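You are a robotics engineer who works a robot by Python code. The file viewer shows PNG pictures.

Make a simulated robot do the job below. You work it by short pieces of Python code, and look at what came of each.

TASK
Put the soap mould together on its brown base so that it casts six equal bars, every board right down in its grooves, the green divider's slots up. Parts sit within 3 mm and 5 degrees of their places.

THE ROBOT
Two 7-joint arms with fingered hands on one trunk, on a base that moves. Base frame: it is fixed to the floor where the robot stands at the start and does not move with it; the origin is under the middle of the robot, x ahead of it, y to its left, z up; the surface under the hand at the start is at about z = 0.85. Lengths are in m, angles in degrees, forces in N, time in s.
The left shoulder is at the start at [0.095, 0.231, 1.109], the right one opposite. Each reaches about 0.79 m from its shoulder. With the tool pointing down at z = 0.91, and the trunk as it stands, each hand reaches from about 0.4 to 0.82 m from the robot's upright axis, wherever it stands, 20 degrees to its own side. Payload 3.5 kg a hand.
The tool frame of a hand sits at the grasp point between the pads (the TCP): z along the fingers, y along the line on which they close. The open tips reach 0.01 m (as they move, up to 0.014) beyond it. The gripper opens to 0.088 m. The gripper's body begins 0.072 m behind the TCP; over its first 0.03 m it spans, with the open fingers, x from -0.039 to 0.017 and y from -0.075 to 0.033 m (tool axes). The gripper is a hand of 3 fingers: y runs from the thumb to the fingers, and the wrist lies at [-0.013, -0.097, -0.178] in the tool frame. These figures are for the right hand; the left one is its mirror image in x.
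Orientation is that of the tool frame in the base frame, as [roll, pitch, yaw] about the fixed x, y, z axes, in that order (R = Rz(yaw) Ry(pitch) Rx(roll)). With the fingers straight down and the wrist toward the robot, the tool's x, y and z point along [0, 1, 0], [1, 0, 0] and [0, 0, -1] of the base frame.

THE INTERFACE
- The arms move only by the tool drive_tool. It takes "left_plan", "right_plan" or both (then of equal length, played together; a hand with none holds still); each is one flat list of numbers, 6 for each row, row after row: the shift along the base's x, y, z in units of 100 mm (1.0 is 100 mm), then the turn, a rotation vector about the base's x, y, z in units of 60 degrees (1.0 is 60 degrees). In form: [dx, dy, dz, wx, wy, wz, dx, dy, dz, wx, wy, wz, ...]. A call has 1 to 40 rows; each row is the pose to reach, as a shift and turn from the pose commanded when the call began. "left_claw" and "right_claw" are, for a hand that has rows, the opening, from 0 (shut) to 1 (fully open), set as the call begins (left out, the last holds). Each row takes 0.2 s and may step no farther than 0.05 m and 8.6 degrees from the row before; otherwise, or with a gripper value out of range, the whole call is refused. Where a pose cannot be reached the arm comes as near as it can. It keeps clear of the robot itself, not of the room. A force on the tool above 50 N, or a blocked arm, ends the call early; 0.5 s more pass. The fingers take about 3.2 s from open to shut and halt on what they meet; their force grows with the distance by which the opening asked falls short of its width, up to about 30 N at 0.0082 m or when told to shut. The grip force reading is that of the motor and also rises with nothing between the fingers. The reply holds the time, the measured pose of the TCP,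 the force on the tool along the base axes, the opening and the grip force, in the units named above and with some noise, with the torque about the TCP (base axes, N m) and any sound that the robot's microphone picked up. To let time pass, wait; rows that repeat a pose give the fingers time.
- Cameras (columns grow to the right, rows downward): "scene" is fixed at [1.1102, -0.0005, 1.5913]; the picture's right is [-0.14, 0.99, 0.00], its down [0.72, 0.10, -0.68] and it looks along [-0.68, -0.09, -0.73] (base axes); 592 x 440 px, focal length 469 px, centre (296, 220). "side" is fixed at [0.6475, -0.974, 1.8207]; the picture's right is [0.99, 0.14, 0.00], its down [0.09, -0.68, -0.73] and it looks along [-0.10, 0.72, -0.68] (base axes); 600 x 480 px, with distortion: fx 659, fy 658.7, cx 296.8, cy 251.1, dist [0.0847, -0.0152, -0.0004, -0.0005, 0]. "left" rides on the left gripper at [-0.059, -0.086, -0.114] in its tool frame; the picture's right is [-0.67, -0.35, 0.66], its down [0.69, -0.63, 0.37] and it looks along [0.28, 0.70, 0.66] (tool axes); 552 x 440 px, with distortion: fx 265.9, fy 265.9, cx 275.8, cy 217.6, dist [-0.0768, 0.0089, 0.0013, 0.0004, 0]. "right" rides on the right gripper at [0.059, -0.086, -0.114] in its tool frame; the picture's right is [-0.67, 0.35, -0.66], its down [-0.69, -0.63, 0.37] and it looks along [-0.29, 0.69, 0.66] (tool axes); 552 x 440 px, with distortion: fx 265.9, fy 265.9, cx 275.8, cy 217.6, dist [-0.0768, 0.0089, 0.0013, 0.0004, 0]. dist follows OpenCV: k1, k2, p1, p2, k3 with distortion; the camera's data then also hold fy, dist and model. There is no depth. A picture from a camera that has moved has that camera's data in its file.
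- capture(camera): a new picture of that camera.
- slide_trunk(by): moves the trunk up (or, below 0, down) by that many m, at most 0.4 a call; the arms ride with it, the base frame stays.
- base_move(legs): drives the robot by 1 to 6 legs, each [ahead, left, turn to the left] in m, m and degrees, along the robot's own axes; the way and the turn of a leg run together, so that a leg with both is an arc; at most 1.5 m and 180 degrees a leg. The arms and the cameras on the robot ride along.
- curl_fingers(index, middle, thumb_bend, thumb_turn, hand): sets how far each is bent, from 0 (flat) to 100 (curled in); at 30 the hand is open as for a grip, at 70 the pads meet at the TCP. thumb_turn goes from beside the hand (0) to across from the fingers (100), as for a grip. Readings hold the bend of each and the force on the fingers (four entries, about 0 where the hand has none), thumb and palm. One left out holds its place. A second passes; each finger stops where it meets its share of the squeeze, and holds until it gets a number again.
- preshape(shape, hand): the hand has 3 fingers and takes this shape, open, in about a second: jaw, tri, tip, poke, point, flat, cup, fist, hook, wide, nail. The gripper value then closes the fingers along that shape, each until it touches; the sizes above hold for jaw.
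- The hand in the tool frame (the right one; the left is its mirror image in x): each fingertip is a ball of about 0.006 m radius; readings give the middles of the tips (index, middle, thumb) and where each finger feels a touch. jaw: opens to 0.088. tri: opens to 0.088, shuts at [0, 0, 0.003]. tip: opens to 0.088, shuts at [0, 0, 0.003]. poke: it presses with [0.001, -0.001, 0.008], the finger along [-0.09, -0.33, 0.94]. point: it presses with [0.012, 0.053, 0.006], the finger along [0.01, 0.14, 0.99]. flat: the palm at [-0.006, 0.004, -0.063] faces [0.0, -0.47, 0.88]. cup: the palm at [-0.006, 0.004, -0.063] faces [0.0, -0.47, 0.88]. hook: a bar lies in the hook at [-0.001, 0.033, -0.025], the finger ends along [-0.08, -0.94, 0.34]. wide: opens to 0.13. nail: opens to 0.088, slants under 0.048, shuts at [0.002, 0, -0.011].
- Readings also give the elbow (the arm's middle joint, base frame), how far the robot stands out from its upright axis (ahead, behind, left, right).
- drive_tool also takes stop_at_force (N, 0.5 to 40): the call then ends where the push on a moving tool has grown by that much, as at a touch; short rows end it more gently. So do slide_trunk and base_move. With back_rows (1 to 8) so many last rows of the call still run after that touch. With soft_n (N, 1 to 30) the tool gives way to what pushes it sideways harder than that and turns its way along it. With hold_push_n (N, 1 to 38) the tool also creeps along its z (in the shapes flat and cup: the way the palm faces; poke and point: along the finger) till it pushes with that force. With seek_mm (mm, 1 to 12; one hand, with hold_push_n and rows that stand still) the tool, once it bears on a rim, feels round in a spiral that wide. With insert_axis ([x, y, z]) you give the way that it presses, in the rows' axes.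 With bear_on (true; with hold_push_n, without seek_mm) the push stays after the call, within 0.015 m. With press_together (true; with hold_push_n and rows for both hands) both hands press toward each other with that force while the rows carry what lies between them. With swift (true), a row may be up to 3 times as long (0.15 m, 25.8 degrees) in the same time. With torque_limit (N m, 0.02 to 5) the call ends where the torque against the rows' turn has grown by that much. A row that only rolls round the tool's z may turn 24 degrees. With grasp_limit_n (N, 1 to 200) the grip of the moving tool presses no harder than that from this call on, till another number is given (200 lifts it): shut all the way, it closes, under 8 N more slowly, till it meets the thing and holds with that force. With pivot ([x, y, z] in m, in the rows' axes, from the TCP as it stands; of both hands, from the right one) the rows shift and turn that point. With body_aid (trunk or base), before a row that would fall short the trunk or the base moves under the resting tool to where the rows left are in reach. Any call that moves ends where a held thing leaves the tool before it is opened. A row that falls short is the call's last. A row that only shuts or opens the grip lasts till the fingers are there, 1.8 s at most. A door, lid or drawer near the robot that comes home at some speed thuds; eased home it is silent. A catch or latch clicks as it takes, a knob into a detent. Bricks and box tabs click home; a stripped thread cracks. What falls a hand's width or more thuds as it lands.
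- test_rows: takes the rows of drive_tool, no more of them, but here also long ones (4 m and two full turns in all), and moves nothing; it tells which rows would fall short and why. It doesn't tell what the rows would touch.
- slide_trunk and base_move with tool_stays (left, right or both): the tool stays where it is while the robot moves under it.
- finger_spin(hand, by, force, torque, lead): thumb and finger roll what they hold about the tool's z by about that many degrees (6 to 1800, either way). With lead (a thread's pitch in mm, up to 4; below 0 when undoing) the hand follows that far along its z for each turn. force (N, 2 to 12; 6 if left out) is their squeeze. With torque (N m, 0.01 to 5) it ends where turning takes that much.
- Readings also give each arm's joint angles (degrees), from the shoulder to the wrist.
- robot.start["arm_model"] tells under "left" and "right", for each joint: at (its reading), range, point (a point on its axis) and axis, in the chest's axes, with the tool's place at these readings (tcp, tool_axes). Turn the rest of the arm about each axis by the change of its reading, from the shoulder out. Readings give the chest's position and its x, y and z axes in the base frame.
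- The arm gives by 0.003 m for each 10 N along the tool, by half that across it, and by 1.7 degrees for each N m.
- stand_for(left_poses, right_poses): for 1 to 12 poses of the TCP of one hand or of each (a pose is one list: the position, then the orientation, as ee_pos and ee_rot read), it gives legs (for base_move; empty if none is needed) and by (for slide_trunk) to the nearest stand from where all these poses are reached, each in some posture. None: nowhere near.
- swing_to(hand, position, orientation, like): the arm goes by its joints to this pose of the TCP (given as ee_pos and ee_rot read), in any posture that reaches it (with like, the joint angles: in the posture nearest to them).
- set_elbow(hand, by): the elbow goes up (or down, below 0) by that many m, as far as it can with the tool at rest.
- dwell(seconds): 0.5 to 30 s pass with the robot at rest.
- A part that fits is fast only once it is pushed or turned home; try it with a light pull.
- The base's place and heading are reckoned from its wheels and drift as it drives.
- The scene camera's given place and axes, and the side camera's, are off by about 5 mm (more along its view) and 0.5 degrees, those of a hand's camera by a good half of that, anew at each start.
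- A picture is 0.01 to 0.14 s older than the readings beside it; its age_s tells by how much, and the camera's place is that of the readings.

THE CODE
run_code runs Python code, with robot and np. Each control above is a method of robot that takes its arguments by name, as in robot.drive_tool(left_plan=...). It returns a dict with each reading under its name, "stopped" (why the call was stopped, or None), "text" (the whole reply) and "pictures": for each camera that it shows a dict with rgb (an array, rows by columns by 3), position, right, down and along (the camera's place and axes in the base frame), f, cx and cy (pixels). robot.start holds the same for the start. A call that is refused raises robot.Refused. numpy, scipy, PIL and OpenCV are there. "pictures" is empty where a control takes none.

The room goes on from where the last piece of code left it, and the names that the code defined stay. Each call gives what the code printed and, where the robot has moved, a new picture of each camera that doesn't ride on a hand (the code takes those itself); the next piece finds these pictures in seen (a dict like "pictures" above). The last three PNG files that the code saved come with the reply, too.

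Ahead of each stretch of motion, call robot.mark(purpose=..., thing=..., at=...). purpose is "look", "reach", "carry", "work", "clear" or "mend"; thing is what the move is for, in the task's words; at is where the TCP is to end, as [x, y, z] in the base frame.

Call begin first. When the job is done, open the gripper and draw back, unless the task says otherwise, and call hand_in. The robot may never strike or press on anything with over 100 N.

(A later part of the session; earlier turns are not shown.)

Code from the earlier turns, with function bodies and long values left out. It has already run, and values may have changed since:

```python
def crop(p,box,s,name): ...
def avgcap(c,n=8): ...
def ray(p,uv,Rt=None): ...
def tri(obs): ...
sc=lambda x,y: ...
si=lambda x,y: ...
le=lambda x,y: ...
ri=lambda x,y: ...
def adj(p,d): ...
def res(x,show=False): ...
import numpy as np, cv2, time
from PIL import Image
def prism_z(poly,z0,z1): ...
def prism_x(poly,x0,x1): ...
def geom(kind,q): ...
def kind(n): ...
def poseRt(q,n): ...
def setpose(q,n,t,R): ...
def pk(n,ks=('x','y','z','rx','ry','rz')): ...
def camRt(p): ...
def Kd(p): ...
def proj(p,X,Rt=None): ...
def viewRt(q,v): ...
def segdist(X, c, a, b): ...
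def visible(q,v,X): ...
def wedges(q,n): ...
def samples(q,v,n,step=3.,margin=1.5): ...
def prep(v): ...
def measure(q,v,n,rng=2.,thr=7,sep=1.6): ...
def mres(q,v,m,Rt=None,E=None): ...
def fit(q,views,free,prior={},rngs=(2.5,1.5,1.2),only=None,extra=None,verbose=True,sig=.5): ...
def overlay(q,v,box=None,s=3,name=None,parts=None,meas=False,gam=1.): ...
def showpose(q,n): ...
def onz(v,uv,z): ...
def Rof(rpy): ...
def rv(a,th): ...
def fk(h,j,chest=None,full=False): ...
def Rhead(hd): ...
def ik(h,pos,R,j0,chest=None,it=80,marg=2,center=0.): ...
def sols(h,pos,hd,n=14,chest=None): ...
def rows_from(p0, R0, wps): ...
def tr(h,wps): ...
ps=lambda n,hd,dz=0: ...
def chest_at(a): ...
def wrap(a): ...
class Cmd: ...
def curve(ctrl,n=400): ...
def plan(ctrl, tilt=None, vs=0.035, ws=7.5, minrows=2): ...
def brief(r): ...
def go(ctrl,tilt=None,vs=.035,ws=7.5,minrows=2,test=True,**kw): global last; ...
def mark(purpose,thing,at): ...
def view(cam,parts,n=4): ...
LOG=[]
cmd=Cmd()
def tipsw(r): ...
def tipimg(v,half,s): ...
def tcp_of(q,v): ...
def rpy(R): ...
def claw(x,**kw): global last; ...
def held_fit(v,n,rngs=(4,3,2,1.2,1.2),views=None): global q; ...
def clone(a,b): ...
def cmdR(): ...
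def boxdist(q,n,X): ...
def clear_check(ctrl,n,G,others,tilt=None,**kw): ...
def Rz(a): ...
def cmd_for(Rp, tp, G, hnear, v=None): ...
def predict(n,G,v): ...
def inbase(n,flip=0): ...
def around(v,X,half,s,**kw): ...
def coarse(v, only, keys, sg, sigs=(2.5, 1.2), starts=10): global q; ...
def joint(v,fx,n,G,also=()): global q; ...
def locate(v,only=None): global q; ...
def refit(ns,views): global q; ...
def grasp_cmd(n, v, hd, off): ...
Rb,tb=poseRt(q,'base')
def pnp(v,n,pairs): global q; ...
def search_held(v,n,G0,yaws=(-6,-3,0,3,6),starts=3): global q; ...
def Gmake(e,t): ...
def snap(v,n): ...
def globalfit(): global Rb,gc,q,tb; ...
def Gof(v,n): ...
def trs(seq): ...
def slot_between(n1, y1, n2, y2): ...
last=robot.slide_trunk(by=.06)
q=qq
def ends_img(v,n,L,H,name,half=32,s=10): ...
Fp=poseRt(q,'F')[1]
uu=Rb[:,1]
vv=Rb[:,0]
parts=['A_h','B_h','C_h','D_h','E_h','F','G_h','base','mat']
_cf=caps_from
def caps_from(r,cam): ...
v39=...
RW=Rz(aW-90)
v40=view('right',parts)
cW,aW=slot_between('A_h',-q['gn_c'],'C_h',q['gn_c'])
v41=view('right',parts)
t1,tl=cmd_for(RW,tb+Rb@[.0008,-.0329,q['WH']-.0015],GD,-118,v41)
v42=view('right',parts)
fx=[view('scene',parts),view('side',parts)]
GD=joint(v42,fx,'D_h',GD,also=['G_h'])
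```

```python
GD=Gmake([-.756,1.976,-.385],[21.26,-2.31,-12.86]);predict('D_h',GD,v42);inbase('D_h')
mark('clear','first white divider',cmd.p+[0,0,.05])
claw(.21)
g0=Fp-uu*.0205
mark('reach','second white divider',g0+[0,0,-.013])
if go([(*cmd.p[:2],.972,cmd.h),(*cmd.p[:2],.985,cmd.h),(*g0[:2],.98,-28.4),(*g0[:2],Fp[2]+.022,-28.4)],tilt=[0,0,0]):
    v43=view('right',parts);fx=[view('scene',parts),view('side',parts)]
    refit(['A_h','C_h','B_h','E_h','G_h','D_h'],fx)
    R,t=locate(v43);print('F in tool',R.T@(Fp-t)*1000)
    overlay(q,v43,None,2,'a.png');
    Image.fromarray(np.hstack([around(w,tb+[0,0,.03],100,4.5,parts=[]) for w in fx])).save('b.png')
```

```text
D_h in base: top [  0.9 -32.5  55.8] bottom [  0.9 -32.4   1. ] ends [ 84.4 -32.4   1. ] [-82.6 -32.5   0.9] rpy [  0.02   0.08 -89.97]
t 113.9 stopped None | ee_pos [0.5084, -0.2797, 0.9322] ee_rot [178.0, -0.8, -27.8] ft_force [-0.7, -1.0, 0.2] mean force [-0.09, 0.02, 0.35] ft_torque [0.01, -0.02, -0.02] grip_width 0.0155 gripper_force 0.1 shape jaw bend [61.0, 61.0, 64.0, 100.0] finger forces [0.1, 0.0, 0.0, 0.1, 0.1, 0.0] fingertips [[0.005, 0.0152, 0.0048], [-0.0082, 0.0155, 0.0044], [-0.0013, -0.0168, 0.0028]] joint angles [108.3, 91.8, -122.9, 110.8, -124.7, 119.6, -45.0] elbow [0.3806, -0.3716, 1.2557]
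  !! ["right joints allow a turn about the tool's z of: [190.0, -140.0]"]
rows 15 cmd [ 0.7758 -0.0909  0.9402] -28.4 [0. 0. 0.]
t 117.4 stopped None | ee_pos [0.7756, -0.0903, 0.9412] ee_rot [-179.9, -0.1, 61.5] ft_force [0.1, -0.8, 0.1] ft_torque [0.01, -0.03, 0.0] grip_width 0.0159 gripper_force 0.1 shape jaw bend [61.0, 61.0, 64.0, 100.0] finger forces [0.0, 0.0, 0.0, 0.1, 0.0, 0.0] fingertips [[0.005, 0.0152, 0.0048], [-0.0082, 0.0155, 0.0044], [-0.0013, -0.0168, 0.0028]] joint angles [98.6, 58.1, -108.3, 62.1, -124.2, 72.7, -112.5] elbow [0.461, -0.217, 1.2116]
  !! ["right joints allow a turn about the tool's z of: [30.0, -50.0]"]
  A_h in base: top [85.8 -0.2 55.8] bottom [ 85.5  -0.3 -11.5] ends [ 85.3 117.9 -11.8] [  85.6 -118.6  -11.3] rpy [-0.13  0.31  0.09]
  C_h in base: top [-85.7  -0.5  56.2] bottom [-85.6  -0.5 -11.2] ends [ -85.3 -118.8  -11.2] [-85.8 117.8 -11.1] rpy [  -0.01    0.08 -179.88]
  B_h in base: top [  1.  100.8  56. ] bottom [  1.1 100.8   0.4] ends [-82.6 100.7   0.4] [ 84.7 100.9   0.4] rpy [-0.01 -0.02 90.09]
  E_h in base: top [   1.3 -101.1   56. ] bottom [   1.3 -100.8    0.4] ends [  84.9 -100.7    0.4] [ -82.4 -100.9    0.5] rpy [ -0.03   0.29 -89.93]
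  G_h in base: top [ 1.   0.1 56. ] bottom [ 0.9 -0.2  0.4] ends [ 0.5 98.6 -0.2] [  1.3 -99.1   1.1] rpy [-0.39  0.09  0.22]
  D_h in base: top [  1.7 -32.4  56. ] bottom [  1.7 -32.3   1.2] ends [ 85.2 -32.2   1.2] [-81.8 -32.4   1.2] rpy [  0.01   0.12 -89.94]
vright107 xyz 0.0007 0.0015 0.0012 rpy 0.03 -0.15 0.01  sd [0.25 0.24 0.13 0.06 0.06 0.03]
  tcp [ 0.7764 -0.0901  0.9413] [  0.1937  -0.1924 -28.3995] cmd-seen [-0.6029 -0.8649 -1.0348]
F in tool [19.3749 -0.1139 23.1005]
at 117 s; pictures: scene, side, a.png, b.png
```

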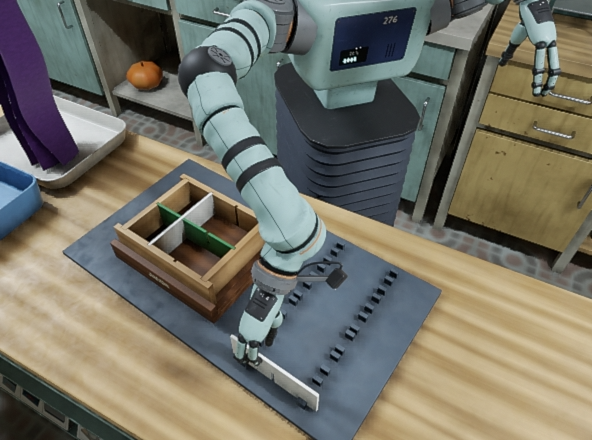

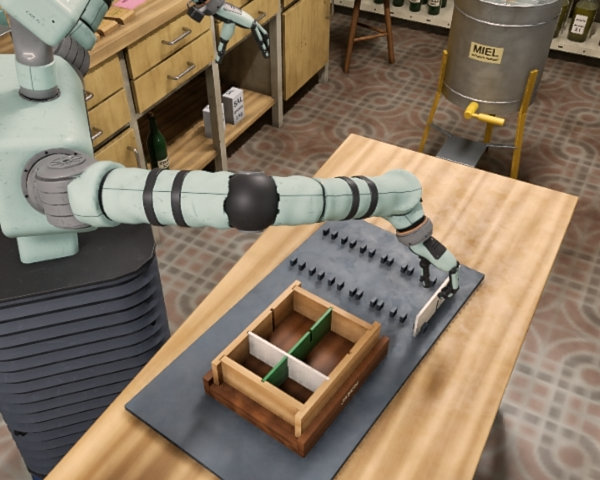

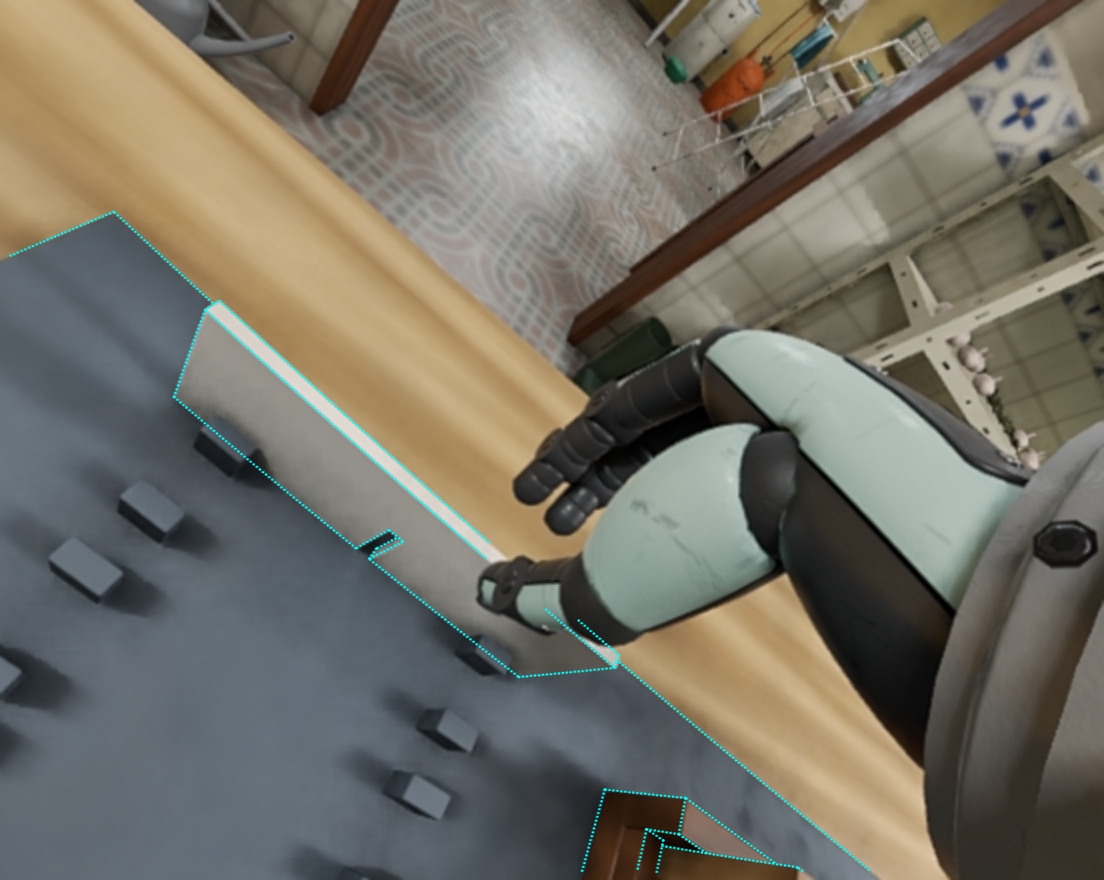

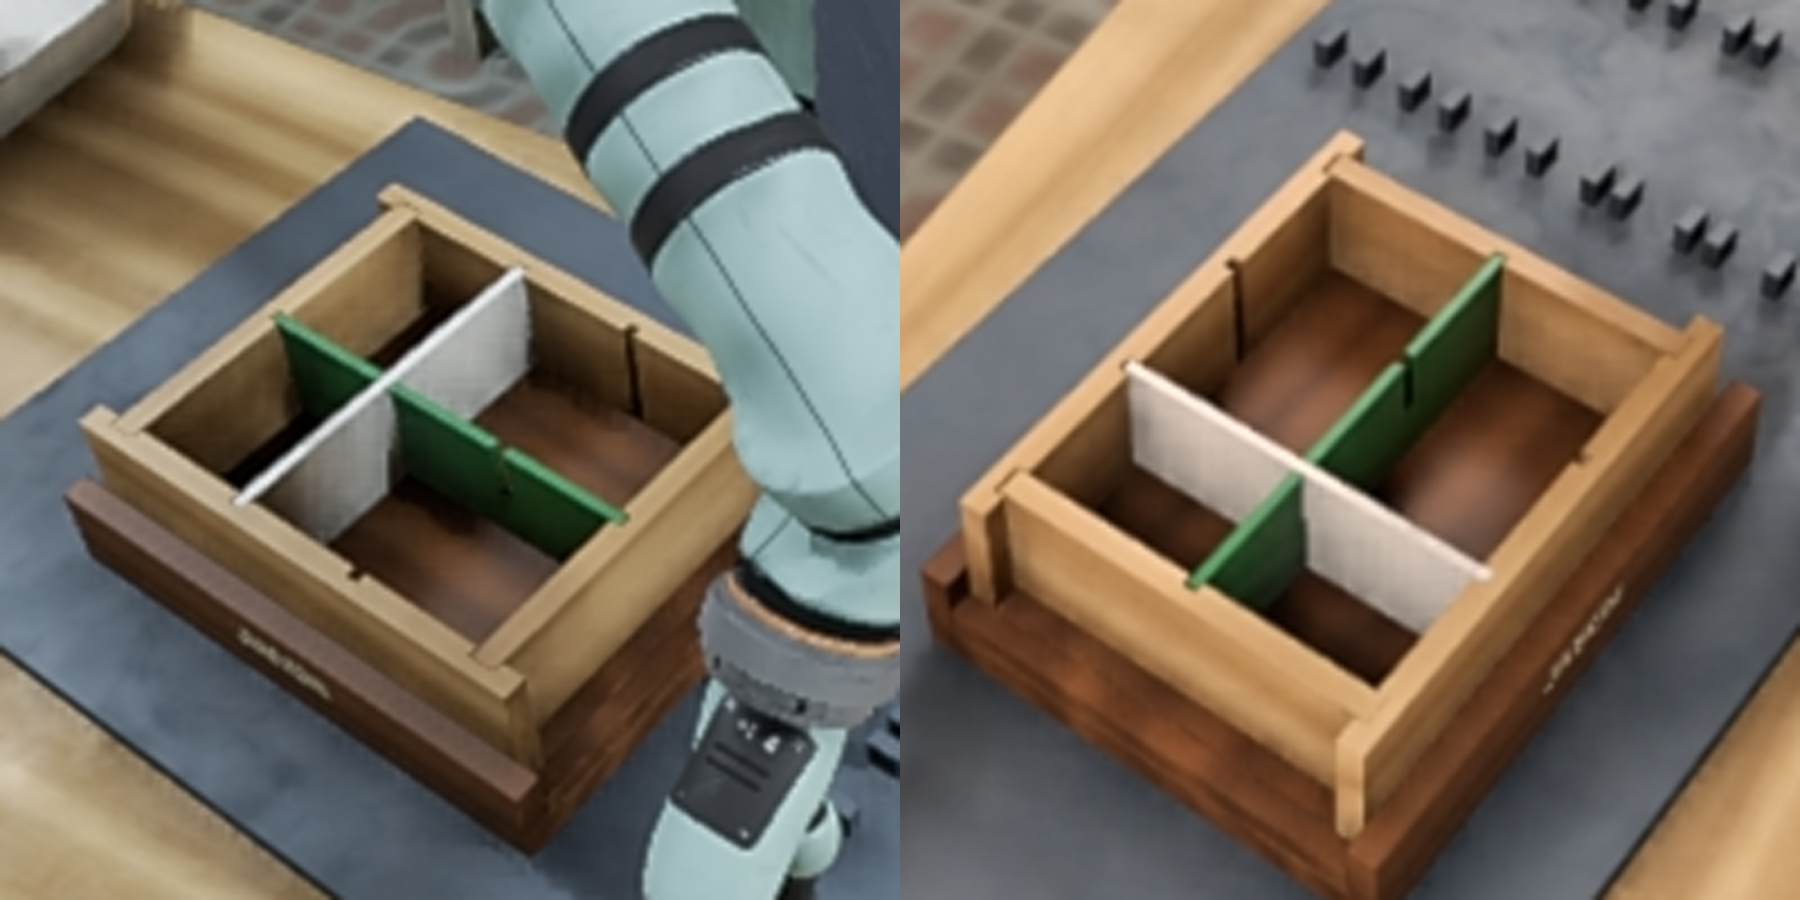

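```python
g,tl=grasp_cmd('F',v43,np.degrees(q['F.rz']),[.0205,-.0012,-.013])
ok=go([(*g[:2],.930,g[3]),g],tilt=tl,vs=.010)
if ok and not ok['stopped']:
    claw(.015,grasp_limit_n=12)
    clone('F','F_h');parts=['A_h','B_h','C_h','D_h','E_h','F_h','G_h','base','mat']
    v44=view('right',parts)
    locate(v44,[p for p in parts if p!='F_h'])
    GF=search_held(v44,'F_h',Gof(v44,'F_h'),yaws=(0,),starts=2)
    GF=held_fit(v44,'F_h',rngs=(2,1.2))
    cW,aW=slot_between('A_h',q['gn_c'],'C_h',-q['gn_c'])
    RW=Rz(aW-90)
    tgt,tl=cmd_for(RW,cW+[0,0,q['WH']+.012],GF,-118,v44);print(tgt,np.degrees(tl))
    m_=(cmd.p[:2]+np.array(tgt[:2]))/2
    ctrl=[(*cmd.p[:2],cmd.p[2]+.08,cmd.h),(*cmd.p[:2],1.022,cmd.h),(*m_,1.022,-55),(*tgt[:2],1.018,tgt[3]),tgt]
    clear_check(ctrl,'F',GF,['A_h','B_h','C_h','E_h','G_h','D_h','base'],tilt=tl)
    if last['right_finger forces'][4]>5 and np.abs(np.degrees(tl)).max()<4:
        mark('carry','second white divider',cW-vv*.021+[0,0,-.013])
        if go(ctrl,tilt=tl):
            v45=view('right',parts);fx=[view('scene',parts),view('side',parts)]
            GF=search_held(v45,'F_h',GF,yaws=(-2,0,2),starts=3)
            GF=joint(v45,fx,'F_h',GF,also=['A_h','C_h','G_h'])
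            cW,aW=slot_between('A_h',q['gn_c'],'C_h',-q['gn_c'])
            overlay(q,v45,(0,0,470,440),2.6,'a.png');
```

```text
rows 6 cmd [ 0.7762 -0.0923  0.9042] -28.36 [-0.1937 -0.1924 -0.0003]
t 118.8 stopped None | ee_pos [0.7775, -0.092, 0.9048] ee_rot [179.8, 0.4, 61.4] ft_force [-1.0, -0.5, -0.5] ft_torque [0.01, -0.03, 0.0] grip_width 0.0159 gripper_force 0.1 shape jaw bend [61.0, 61.0, 64.0, 100.0] finger forces [0.0, 0.1, 0.0, 0.0, 0.0, 0.1] fingertips [[0.005, 0.0152, 0.0048], [-0.0082, 0.0155, 0.0044], [-0.0013, -0.0168, 0.0028]] joint angles [94.6, 56.0, -108.2, 60.1, -125.2, 69.6, -109.4] elbow [0.4654, -0.2125, 1.1931]
  !! ["right joints allow a turn about the tool's z of: [30.0, -50.0]"]
t 119.9 stopped None | ee_pos [0.7769, -0.092, 0.9041] ee_rot [179.8, 0.4, 61.6] ft_force [-0.5, 0.4, 0.6] mean force [0.03, -0.08, 0.28] ft_torque [-0.02, -0.02, -0.02] grip_width 0.0019 gripper_force 12.0 shape jaw bend [70.0, 69.0, 71.0, 100.0] finger forces [5.2, 2.7, 0.0, 0.0, 7.8, 0.0] fingertips [[0.0046, 0.0073, 0.0025], [-0.0089, 0.0066, 0.0034], [0.0002, -0.0058, 0.001]] touch [[0.0049, 0.0025, 0.0032], [-0.0089, 0.0029, 0.0024], [0.0004, -0.0023, 0.0021]] joint angles [94.5, 55.8, -108.2, 59.7, -125.1, 69.5, -109.5] elbow [0.462, -0.2113, 1.1914]
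  !! ["right joints allow a turn about the tool's z of: [30.0, -50.0]"]
vright110 xyz -0.0016 0.0002 0.0006 rpy 0.16 0.27 0.13  sd [0.63 0.77 0.12 0.16 0.12 0.05]
  tcp [ 0.7779 -0.0907  0.9036] [ -0.2988   0.4622 -28.645 ] cmd-seen [-1.6718 -1.5994  0.54  ]
score 0.7864217260702121
vright110 xyz -0.0019 0.0002 0.0006 rpy 0.18 0.33 0.13  sd [1.01 1.33 0.12 0.27 0.18 0.07]
F_h xyz 0.7872 -0.0724 0.9179 rpy -0.23 1.78 -28.98  sd [0.13 0.11 0.12 0.13 0.08 0.11]
  edge pts 279 of 312 med 0.075
  tcp [ 0.7779 -0.0907  0.9036] [ -0.3583   0.4909 -28.6621]  part in tool [ 20.3431  -0.4667 -14.5007] [ 0.2592  2.1399 -0.3047]
gap 169.8 ends in base [array([84.9, 32.4, 55.8]), array([-84.9,  32. ,  56.2])]
(np.float64(0.5389649936475178), np.float64(-0.22328453643762747), np.float64(0.9993916018207549), np.float64(-117.46685301343948)) [-1.975   0.0185  0.0003]
clearance mm {'A_h': 13, 'B_h': 32, 'C_h': 12, 'E_h': 123, 'G_h': 13, 'D_h': 58, 'base': 53}
rows 17 cmd [ 0.539  -0.2233  0.9994] -117.47 [-1.975   0.0185  0.0003]
t 123.8 stopped None | ee_pos [0.5393, -0.2228, 0.9993] ee_rot [177.9, 0.2, -27.3] ft_force [-0.1, 0.0, -0.5] ft_torque [0.04, -0.01, 0.02] grip_width 0.0025 gripper_force 11.1 shape jaw bend [70.0, 70.0, 71.0, 100.0] finger forces [7.1, 3.6, 0.1, 0.0, 10.8, 0.1] fingertips [[0.0054, 0.0065, 0.0026], [-0.0089, 0.0066, 0.0034], [0.0002, -0.0058, 0.001]] touch [[0.0047, 0.0032, 0.003], [-0.0089, 0.0023, 0.003], [-0.0002, -0.0023, 0.0024]] joint angles [117.2, 83.5, -121.1, 102.6, -123.2, 133.0, -55.2] elbow [0.4029, -0.3319, 1.2818]
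  !! ["right joints allow a turn about the tool's z of: [200.0, -140.0]"]
score 0.8711621658699478
hand cam only:
  F_h in base: top [ -0.4  29.5 123.1] bottom [-1.7 30.1 68.3] ends [81.7 30.5 66.3] [-85.2  29.6  70.3] rpy [ -1.38   0.64 -89.7 ]
vright111 xyz -0.0003 0.0006 -0.0007 rpy -0.10 0.05 0.02  sd [0.1  0.08 0.04 0.02 0.02 0.02]
fixed cams only: [0.36, 0.31, 0.19]
  F_h in base: top [ -0.7  29.4 122.8] bottom [-1.8 30.  68.1] ends [81.6 30.5 66.3] [-85.3  29.6  69.8] rpy [ -1.19   0.7  -89.71]
joint:
  F_h in base: top [ -0.4  29.4 123. ] bottom [-1.7 30.  68.2] ends [81.7 30.5 66.2] [-85.1  29.6  70.2] rpy [ -1.36   0.64 -89.71]
vright111 xyz -0.0004 0.0005 -0.0007 rpy -0.12 0.07 0.03  sd [0.16 0.13 0.06 0.02 0.03 0.03]
F_h xyz 0.5575 -0.2325 1.0134 rpy -1.36 0.64 -117.90  sd [0.12 0.1  0.09 0.09 0.07 0.06]
  A_h in base: top [85.8 -0.4 55.8] bottom [ 85.7  -0.4 -11.6] ends [ 85.6 117.9 -11.6] [  85.8 -118.7  -11.5] rpy [-0.01  0.04  0.05]
  C_h in base: top [-85.8  -0.5  56. ] bottom [-85.7  -0.5 -11.4] ends [ -85.3 -118.8  -11.3] [-86.  117.8 -11.5] rpy [   0.04    0.1  -179.84]
  G_h in base: top [ 1.1 -0.2 56.1] bottom [ 1.2 -0.5  0.5] ends [ 0.9 98.4  0.1] [  1.4 -99.3   1. ] rpy [-0.25 -0.08  0.13]
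  res [('right', 'A_h', 94, 0.09), ('right', 'C_h', 102, 0.07), ('right', 'F_h', 265, 0.07), ('right', 'G_h', 155, 0.11), ('right', 'base', 95, 0.17), ('scene', 'A_h', 85, 0.04), ('scene', 'C_h', 52, 0.09), ('scene', 'F_h', 57, 0.15), ('scene', 'G_h', 46, 0.1), ('scene', 'base', 204, 0.12), ('side', 'A_h', 92, 0.05), ('side', 'C_h', 85, 0.06), ('side', 'F_h', 79, 0.11), ('side', 'G_h', 62, 0.11), ('side', 'base', 235, 0.3)]
  tcp [ 0.5392 -0.2232  0.9994] [  -2.0814    0.2389 -117.3616]  part in tool [ 20.4689   0.2909 -14.1134] [-1.1396  2.7201 -0.5378]
gap 170.0 ends in base [array([84.9, 32.2, 55.8]), array([-85.1,  32.1,  55.9])]
at 124 s; pictures: scene, side, a.png
```

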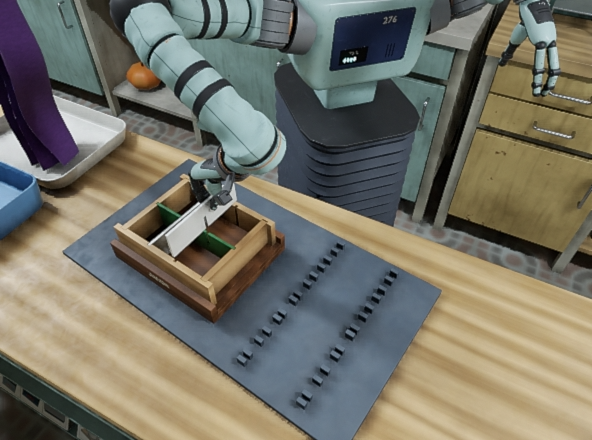

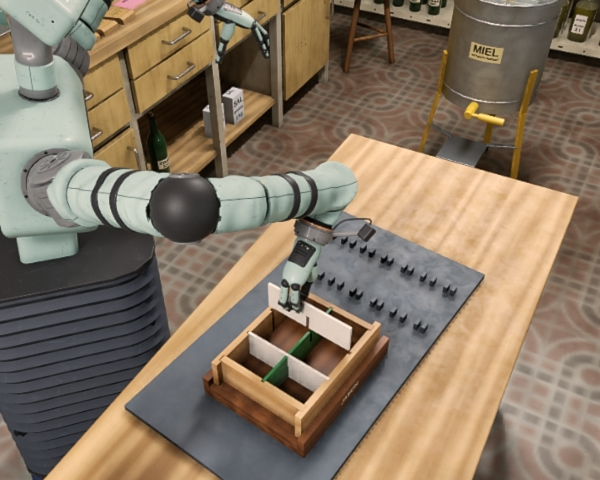

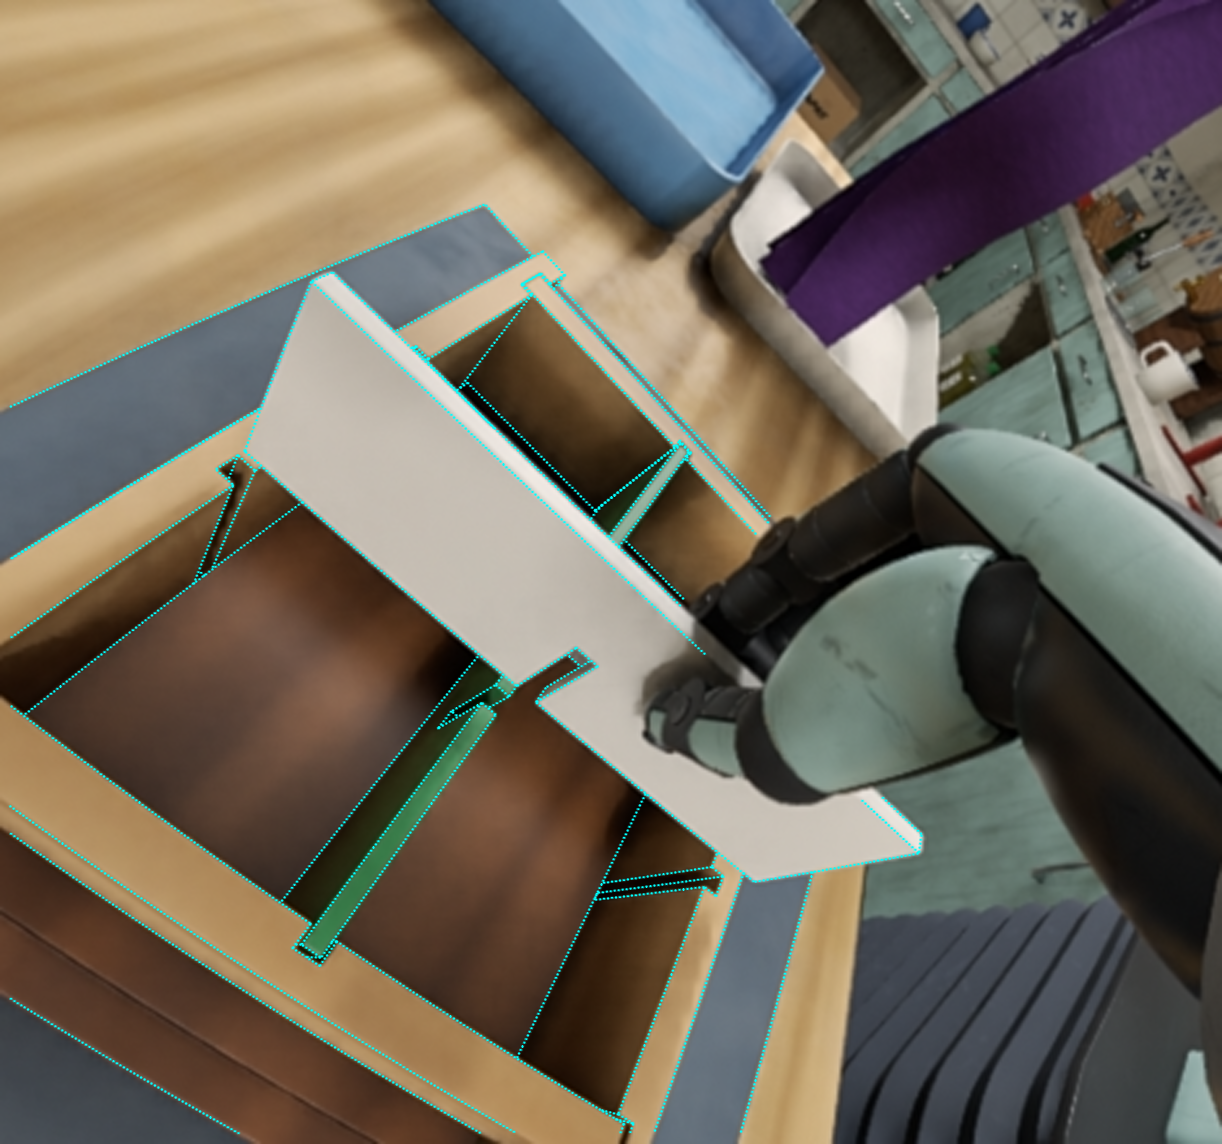

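```python
RW=Rz(aW-90)
t1,tl=cmd_for(RW,cW+vv*.0003+[0,0,q['WH']+.0022],GF,-118,v45)
go([t1],tilt=tl,vs=.006)
v46=view('right',parts);fx=[view('scene',parts),view('side',parts)]
GF=joint(v46,fx,'F_h',GF,also=['A_h','C_h','G_h'])
cW,aW=slot_between('A_h',q['gn_c'],'C_h',-q['gn_c'])
ends_img(v46,'F_h',q['WL'],q['WH'],'a.png',28,8)
```

```text
rows 4 cmd [ 0.5411 -0.2214  0.9888] -117.73 [-2.6218  1.3724  0.0314]
t 125.0 stopped None | ee_pos [0.541, -0.2201, 0.9889] ee_rot [177.4, -1.5, -27.8] ft_force [-0.4, 0.7, -0.5] ft_torque [0.01, 0.02, -0.02] grip_width 0.0025 gripper_force 12.1 shape jaw bend [70.0, 70.0, 71.0, 100.0] finger forces [7.1, 3.7, 0.0, 0.1, 10.9, 0.0] fingertips [[0.0054, 0.0065, 0.0026], [-0.0089, 0.0066, 0.0034], [0.0002, -0.0058, 0.001]] touch [[0.0054, 0.0028, 0.003], [-0.0093, 0.0029, 0.0027], [-0.0002, -0.0021, 0.0021]] joint angles [114.9, 82.3, -120.1, 102.5, -123.3, 131.3, -52.0] elbow [0.4067, -0.325, 1.2798]
  !! ["right joints allow a turn about the tool's z of: [200.0, -150.0]"]
hand cam only:
  F_h in base: top [  0.8  32.2 113.2] bottom [ 1.  32.5 58.4] ends [84.4 32.4 58.6] [-82.5  32.7  58.2] rpy [  0.14   0.31 -90.09]
vright114 xyz -0.0007 0.0006 0.0008 rpy -0.14 0.02 -0.09  sd [0.09 0.07 0.04 0.02 0.02 0.02]
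fixed cams only: [0.36, 0.3, 0.18]
  F_h in base: top [  0.4  32.  113.2] bottom [ 0.8 32.4 58.5] ends [84.3 32.4 59. ] [-82.7  32.4  57.9] rpy [  0.39   0.43 -90.02]
joint:
  F_h in base: top [  0.7  32.2 113.1] bottom [ 0.9 32.5 58.4] ends [84.4 32.4 58.7] [-82.5  32.6  58. ] rpy [  0.22   0.27 -90.05]
vright114 xyz -0.0007 0.0006 0.0009 rpy -0.14 0.01 -0.08  sd [0.15 0.13 0.06 0.02 0.03 0.03]
F_h xyz 0.5598 -0.2305 1.0036 rpy 0.22 0.27 -118.24  sd [0.12 0.1  0.09 0.09 0.07 0.06]
  A_h in base: top [85.7 -0.3 55.7] bottom [ 85.7  -0.2 -11.7] ends [ 85.7 118.  -11.6] [  85.8 -118.5  -11.8] rpy [0.03 0.01 0.03]
  C_h in base: top [-85.8  -0.5  55.9] bottom [-85.7  -0.6 -11.4] ends [ -85.3 -118.9  -11.2] [-86.2 117.7 -11.6] rpy [   0.09    0.06 -179.8 ]
  G_h in base: top [ 1.  -0.2 55.9] bottom [ 1.1 -0.4  0.4] ends [ 0.9 98.5  0.1] [  1.3 -99.2   0.7] rpy [-0.18 -0.09  0.12]
  res [('right', 'A_h', 146, 0.07), ('right', 'C_h', 95, 0.07), ('right', 'F_h', 281, 0.06), ('right', 'G_h', 148, 0.14), ('right', 'base', 101, 0.18), ('scene', 'A_h', 85, 0.04), ('scene', 'C_h', 51, 0.08), ('scene', 'F_h', 70, 0.22), ('scene', 'G_h', 50, 0.11), ('scene', 'base', 202, 0.12), ('side', 'A_h', 91, 0.05), ('side', 'C_h', 85, 0.07), ('side', 'F_h', 78, 0.11), ('side', 'G_h', 62, 0.1), ('side', 'base', 233, 0.3)]
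  tcp [ 0.5419 -0.2215  0.9889] [  -2.4509   -1.3381 -117.7765]  part in tool [ 20.4468   0.2302 -14.1875] [-1.1365  2.7101 -0.4748]
gap 170.0 ends in base [array([84.9, 32.3, 55.7]), array([-85.1,  32.1,  55.9])]
at 125 s; pictures: scene, side, a.png
```

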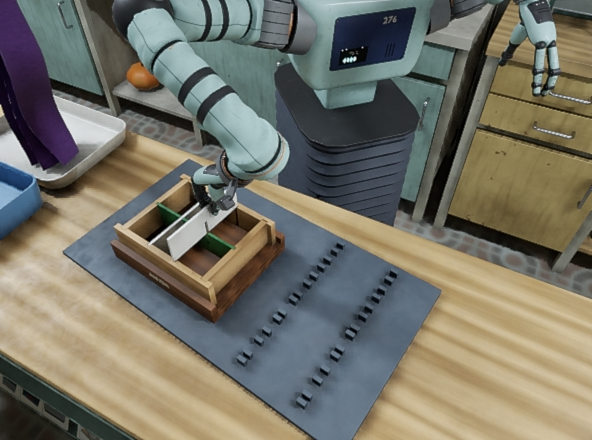

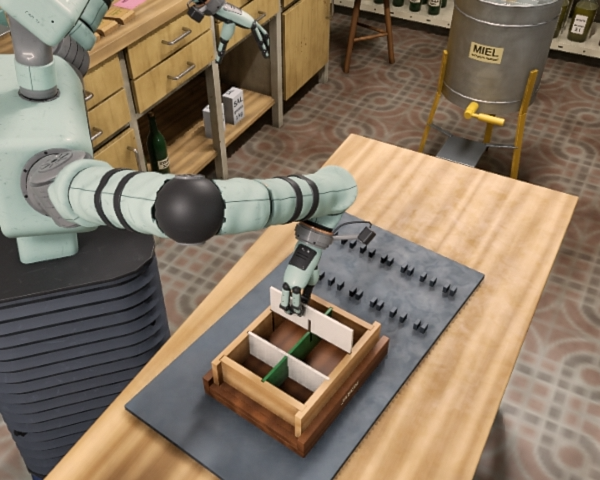

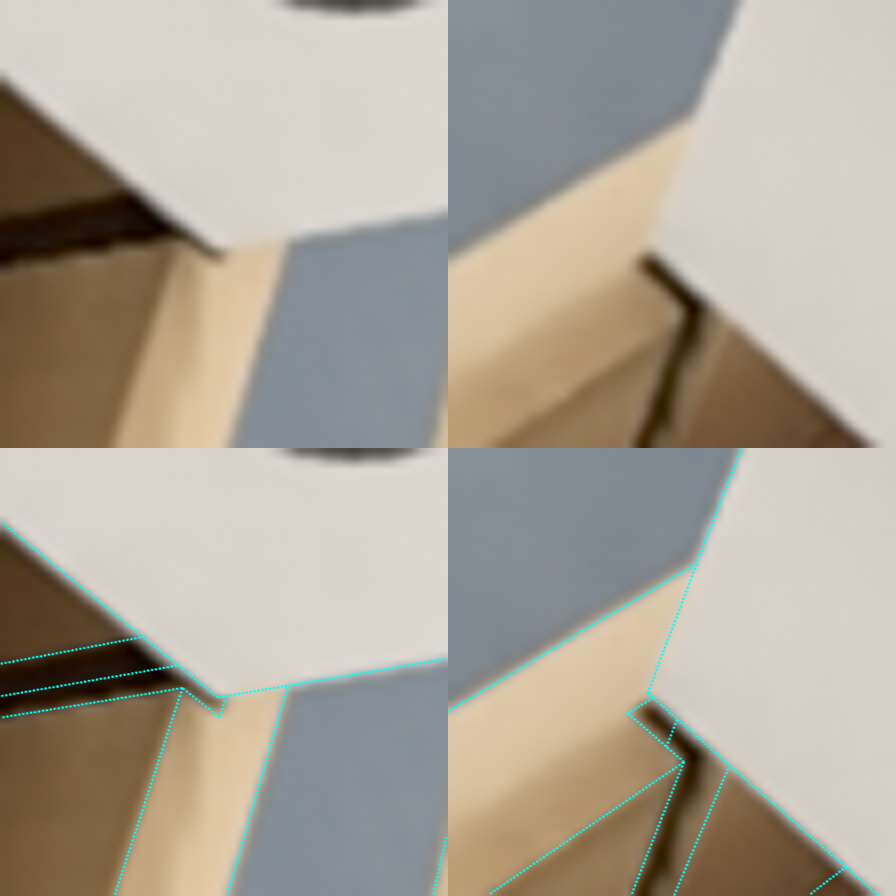

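```python
d=Rb@[-.0005,-.0003,0]
t0=(*(cmd.p+d+[0,0,-.0012]),cmd.h+.05);t1=(*(cmd.p+d+[0,0,-.0115]),cmd.h+.05)
go([t0,t0,t1],vs=.004,stop_at_force=4)
v47=view('right',parts);fx=[view('scene',parts),view('side',parts)]
GF=joint(v47,fx,'F_h',GF,also=['G_h'])
```

```text
rows 5 cmd [ 0.5405 -0.2214  0.9773] -117.68 [-2.6218  1.3724  0.0314]
t 126.3 stopped None | ee_pos [0.5407, -0.2215, 0.9784] ee_rot [177.4, -1.5, -27.8] ft_force [-0.5, -0.1, -0.8] ft_torque [-0.01, 0.0, -0.02] grip_width 0.0025 gripper_force 11.9 shape jaw bend [70.0, 70.0, 71.0, 100.0] finger forces [7.1, 3.7, 0.0, 0.0, 10.8, 0.0] fingertips [[0.0054, 0.0065, 0.0026], [-0.0089, 0.0066, 0.0034], [0.0002, -0.0058, 0.001]] touch [[0.0049, 0.0032, 0.0033], [-0.0092, 0.0026, 0.0032], [-0.0008, -0.0019, 0.0011]] joint angles [112.8, 82.1, -119.3, 102.6, -122.8, 129.4, -50.3] elbow [0.4079, -0.3262, 1.2743]
  !! ["right joints allow a turn about the tool's z of: [190.0, -150.0]"]
hand cam only:
  F_h in base: top [  0.9  31.7 102. ] bottom [ 1.  32.  47.2] ends [84.4 31.9 47.4] [-82.5  32.   47.1] rpy [  0.1    0.27 -90.03]
vright117 xyz 0.0005 0.0005 -0.0014 rpy 0.02 0.06 0.00  sd [0.08 0.06 0.04 0.02 0.02 0.02]
fixed cams only: [0.48, 0.35, 0.18]
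  F_h in base: top [  0.4  31.6 102. ] bottom [ 0.7 32.  47.3] ends [84.2 32.  47.8] [-82.7  32.   46.8] rpy [  0.34   0.45 -89.97]
joint:
  F_h in base: top [  0.7  31.7 102. ] bottom [ 0.9 32.  47.2] ends [84.4 32.  47.5] [-82.5  31.9  47. ] rpy [  0.19   0.27 -89.97]
vright117 xyz 0.0006 0.0006 -0.0014 rpy 0.03 0.05 0.01  sd [0.1  0.07 0.04 0.02 0.03 0.02]
F_h xyz 0.5596 -0.2310 0.9925 rpy 0.19 0.27 -118.17  sd [0.09 0.09 0.08 0.09 0.07 0.07]
  G_h in base: top [ 0.9 -0.2 55.8] bottom [ 1.  -0.2  0.3] ends [ 0.9 98.6  0.2] [  1.2 -99.1   0.3] rpy [-0.03 -0.1   0.07]
  res [('right', 'F_h', 274, 0.07), ('right', 'G_h', 151, 0.14), ('right', 'base', 91, 0.31), ('scene', 'F_h', 65, 0.16), ('scene', 'G_h', 52, 0.1), ('scene', 'base', 203, 0.12), ('side', 'F_h', 74, 0.1), ('side', 'G_h', 61, 0.13), ('side', 'base', 233, 0.3)]
  tcp [ 0.5416 -0.222   0.9778] [  -2.4487   -1.3407 -117.7555]  part in tool [ 20.443    0.2224 -14.1471] [-1.1718  2.7049 -0.4197]
at 126 s; pictures: scene, side
```

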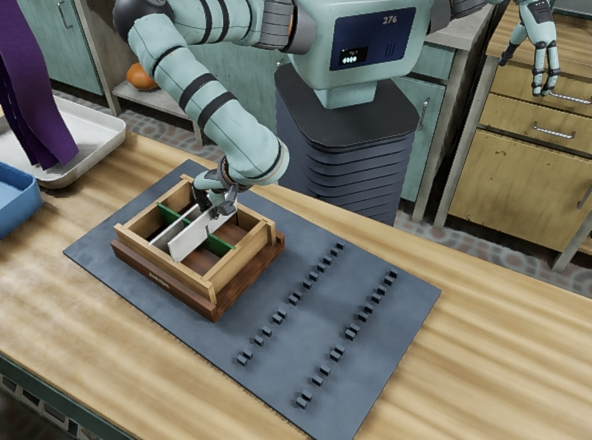

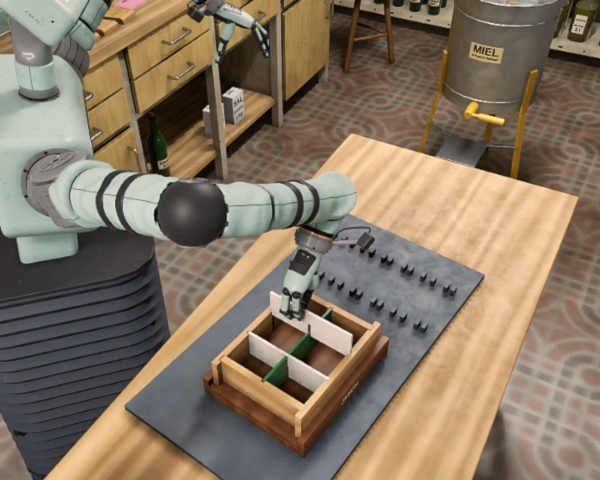

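```python
t1,tl=cmd_for(RW,tb+Rb@[.0009,.0322,.0545],GF,-118,v47)
go([t1],vs=.004,stop_at_force=6)
v48=view('right',parts)
predict('F_h',GF,v48);locate(v48,[p for p in parts if p!='F_h']);predict('F_h',GF,v48);inbase('F_h')
overlay(q,v48,(0,0,470,440),2.6,'a.png');
```

```text
rows 14 cmd [ 0.5408 -0.2211  0.9298] -117.67 [-2.6218  1.3724  0.0314]
t 129.3 stopped None | ee_pos [0.5417, -0.2215, 0.9305] ee_rot [177.4, -1.5, -27.8] ft_force [0.3, 0.2, 3.7] ft_torque [0.0, 0.03, 0.0] grip_width 0.0025 gripper_force 11.6 shape jaw bend [70.0, 70.0, 71.0, 100.0] finger forces [7.5, 3.9, 0.0, 0.0, 11.6, 0.1] fingertips [[0.0054, 0.0065, 0.0026], [-0.0089, 0.0066, 0.0034], [0.0002, -0.0058, 0.001]] touch [[0.0053, 0.0034, 0.0038], [-0.0086, 0.003, 0.0026], [-0.0004, -0.0023, 0.0022]] joint angles [104.3, 79.8, -116.4, 101.6, -121.0, 121.8, -43.8] elbow [0.4214, -0.3202, 1.247]
  !! ["right joints allow a turn about the tool's z of: [180.0, -150.0]"]
vright120 xyz 0.0013 0.0014 -0.0004 rpy -0.00 0.02 0.10  sd [0.07 0.04 0.02 0.01 0.02 0.02]
  tcp [ 0.5409 -0.2217  0.9311] [  -2.4827   -1.4868 -117.7275] cmd-seen [-0.093   0.5434 -1.2513]
  F_h in base: top [-0.1 31.6 55.3] bottom [ 0.2 31.9  0.5] ends [83.7 31.9  1. ] [-83.2  31.8   0. ] rpy [  0.33   0.23 -89.95]
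at 129 s; pictures: scene, side, a.png
```

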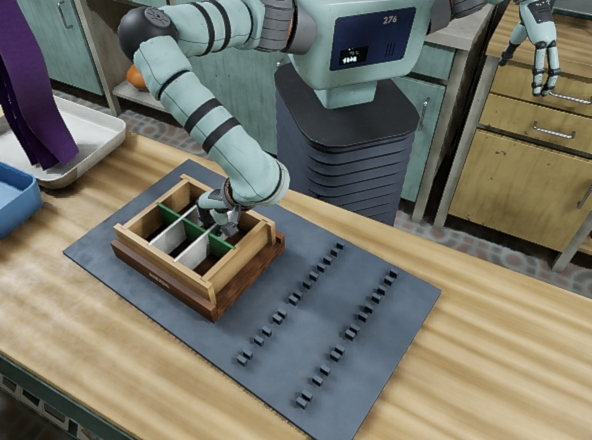

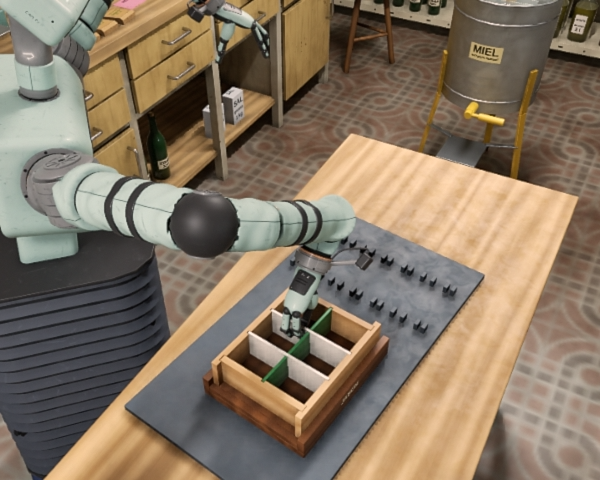

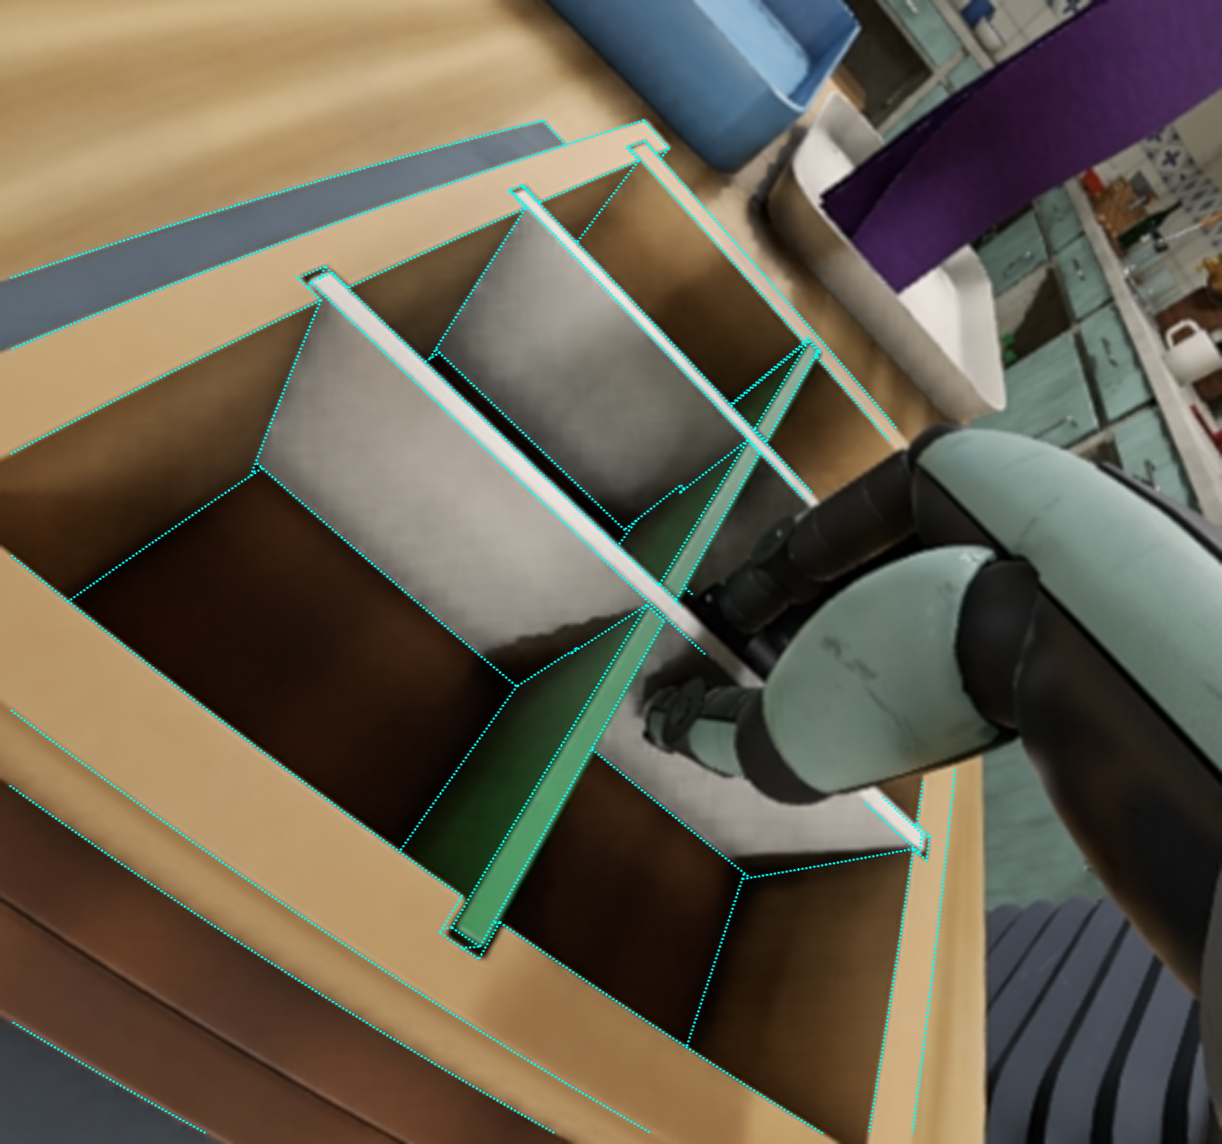

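```python
end=(.52,-.13,1.11,-75)
mark('clear','soap mould',end)
claw(.21)
go([(*cmd.p[:2],1.02,cmd.h),end],tilt=[0,0,0],right_claw=1.)
v49=view('right',parts);fx=[view('scene',parts,6),view('side',parts,6)]
v49['caps']=_cf(last,'right')
locate(v49)
refit(['A_h','C_h','B_h','E_h','G_h','D_h','F_h'],fx+[v49])
qb=fit(q,fx,pk('base',('x','y','rz')),{},rngs=(1.5,1.2),only=['base'],verbose=False);showpose(qb,'base');showpose(q,'base')
Image.fromarray(np.hstack([around(w,tb+[0,0,.03],105,4.3,parts=[]) for w in fx])).save('b.png')
overlay(q,v49,None,2,'a.png',parts=[]);
print([l for r in LOG for l in r['text'].split('\n') if 'sound' in l or 'heard' in l or 'thud' in l])
```

```text
t 130.7 stopped None | ee_pos [0.5424, -0.2222, 0.9293] ee_rot [177.4, -1.5, -27.8] ft_force [0.1, -0.2, 0.3] mean force [0.16, 0.06, 1.49] ft_torque [-0.01, 0.0, -0.02] grip_width 0.0179 gripper_force 0.1 shape jaw bend [62.0, 62.0, 62.0, 100.0] finger forces [0.0, 0.0, 0.0, 0.0, 0.0, 0.1] fingertips [[0.0057, 0.0153, 0.0028], [-0.0088, 0.0148, 0.0021], [-0.0004, -0.0162, 0.0031]] joint angles [104.1, 79.8, -116.4, 101.6, -121.0, 121.6, -43.6] elbow [0.4223, -0.3223, 1.2462]
  !! ["right joints allow a turn about the tool's z of: [180.0, -150.0]"]
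rows 9 cmd [ 0.52 -0.13  1.11] -75.0 [0. 0. 0.]
t 133.1 stopped None | ee_pos [0.5196, -0.1302, 1.109] ee_rot [179.9, 0.0, 15.0] ft_force [0.0, -0.2, 0.7] ft_torque [0.02, -0.01, 0.02] grip_width 0.0812 gripper_force 0.0 shape jaw bend [31.0, 30.0, 35.0, 97.0] finger forces [0.0, 0.0, 0.0, 0.0, 0.0, 0.0] fingertips [[0.0046, 0.0475, 0.0024], [-0.0088, 0.0485, 0.0033], [0.0007, -0.0507, 0.0006]] joint angles [140.2, 77.6, -122.1, 114.5, -128.3, 135.7, -82.5] elbow [0.3783, -0.3049, 1.3504]
  !! ["right joints allow a turn about the tool's z of: [230.0, -110.0]"]
vright121 xyz -0.0013 0.0004 0.0017 rpy -0.00 -0.04 0.06  sd [0.25 0.27 0.13 0.04 0.04 0.03]
  tcp [ 0.52   -0.1304  1.1093] [  0.0323   0.0566 -74.973 ] cmd-seen [0.0164 0.4019 0.72  ]
  A_h in base: top [86.2 -0.4 55.4] bottom [ 85.9  -0.4 -11.9] ends [ 85.9 117.9 -11.9] [  85.8 -118.7  -12. ] rpy [ 0.02  0.24 -0.03]
  C_h in base: top [-85.9  -0.4  55.8] bottom [-85.5  -0.5 -11.6] ends [ -85.2 -118.8  -11.3] [-85.9 117.8 -11.8] rpy [   0.12    0.34 -179.82]
  B_h in base: top [  1.1 100.8  56. ] bottom [  1.1 100.5   0.4] ends [-82.6 100.4   0.4] [ 84.7 100.6   0.5] rpy [-0.03  0.35 90.08]
  E_h in base: top [   2.6 -101.    56. ] bottom [   2.5 -100.9    0.4] ends [  86.1 -100.7    0.3] [ -81.2 -101.1    0.6] rpy [ -0.1    0.14 -89.85]
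  G_h in base: top [ 0.6 -0.3 55.5] bottom [ 0.5 -0.3 -0. ] ends [ 0.5 98.6  0.1] [  0.6 -99.1  -0.1] rpy [0.06 0.12 0.03]
  D_h in base: top [  1.  -32.3  55.7] bottom [  1.  -32.2   1. ] ends [ 84.5 -32.1   1. ] [-82.4 -32.2   0.9] rpy [  0.05   0.09 -89.95]
  F_h in base: top [ 0.  31.9 55.8] bottom [ 0.1 31.8  1.1] ends [83.6 32.   1.1] [-83.4  31.7   1. ] rpy [  0.06  -0.04 -89.92]
base xyz 0.5439 -0.2588 0.8904 rpy 0.00 0.00 -28.22  sd [0.11 0.16 0.   0.   0.   0.05]
base xyz 0.5440 -0.2586 0.8904 rpy 0.00 0.00 -28.20  sd [0.11 0.16 0.   0.   0.   0.05]
[]
at 134 s; pictures: scene, side, b.png, a.png
```

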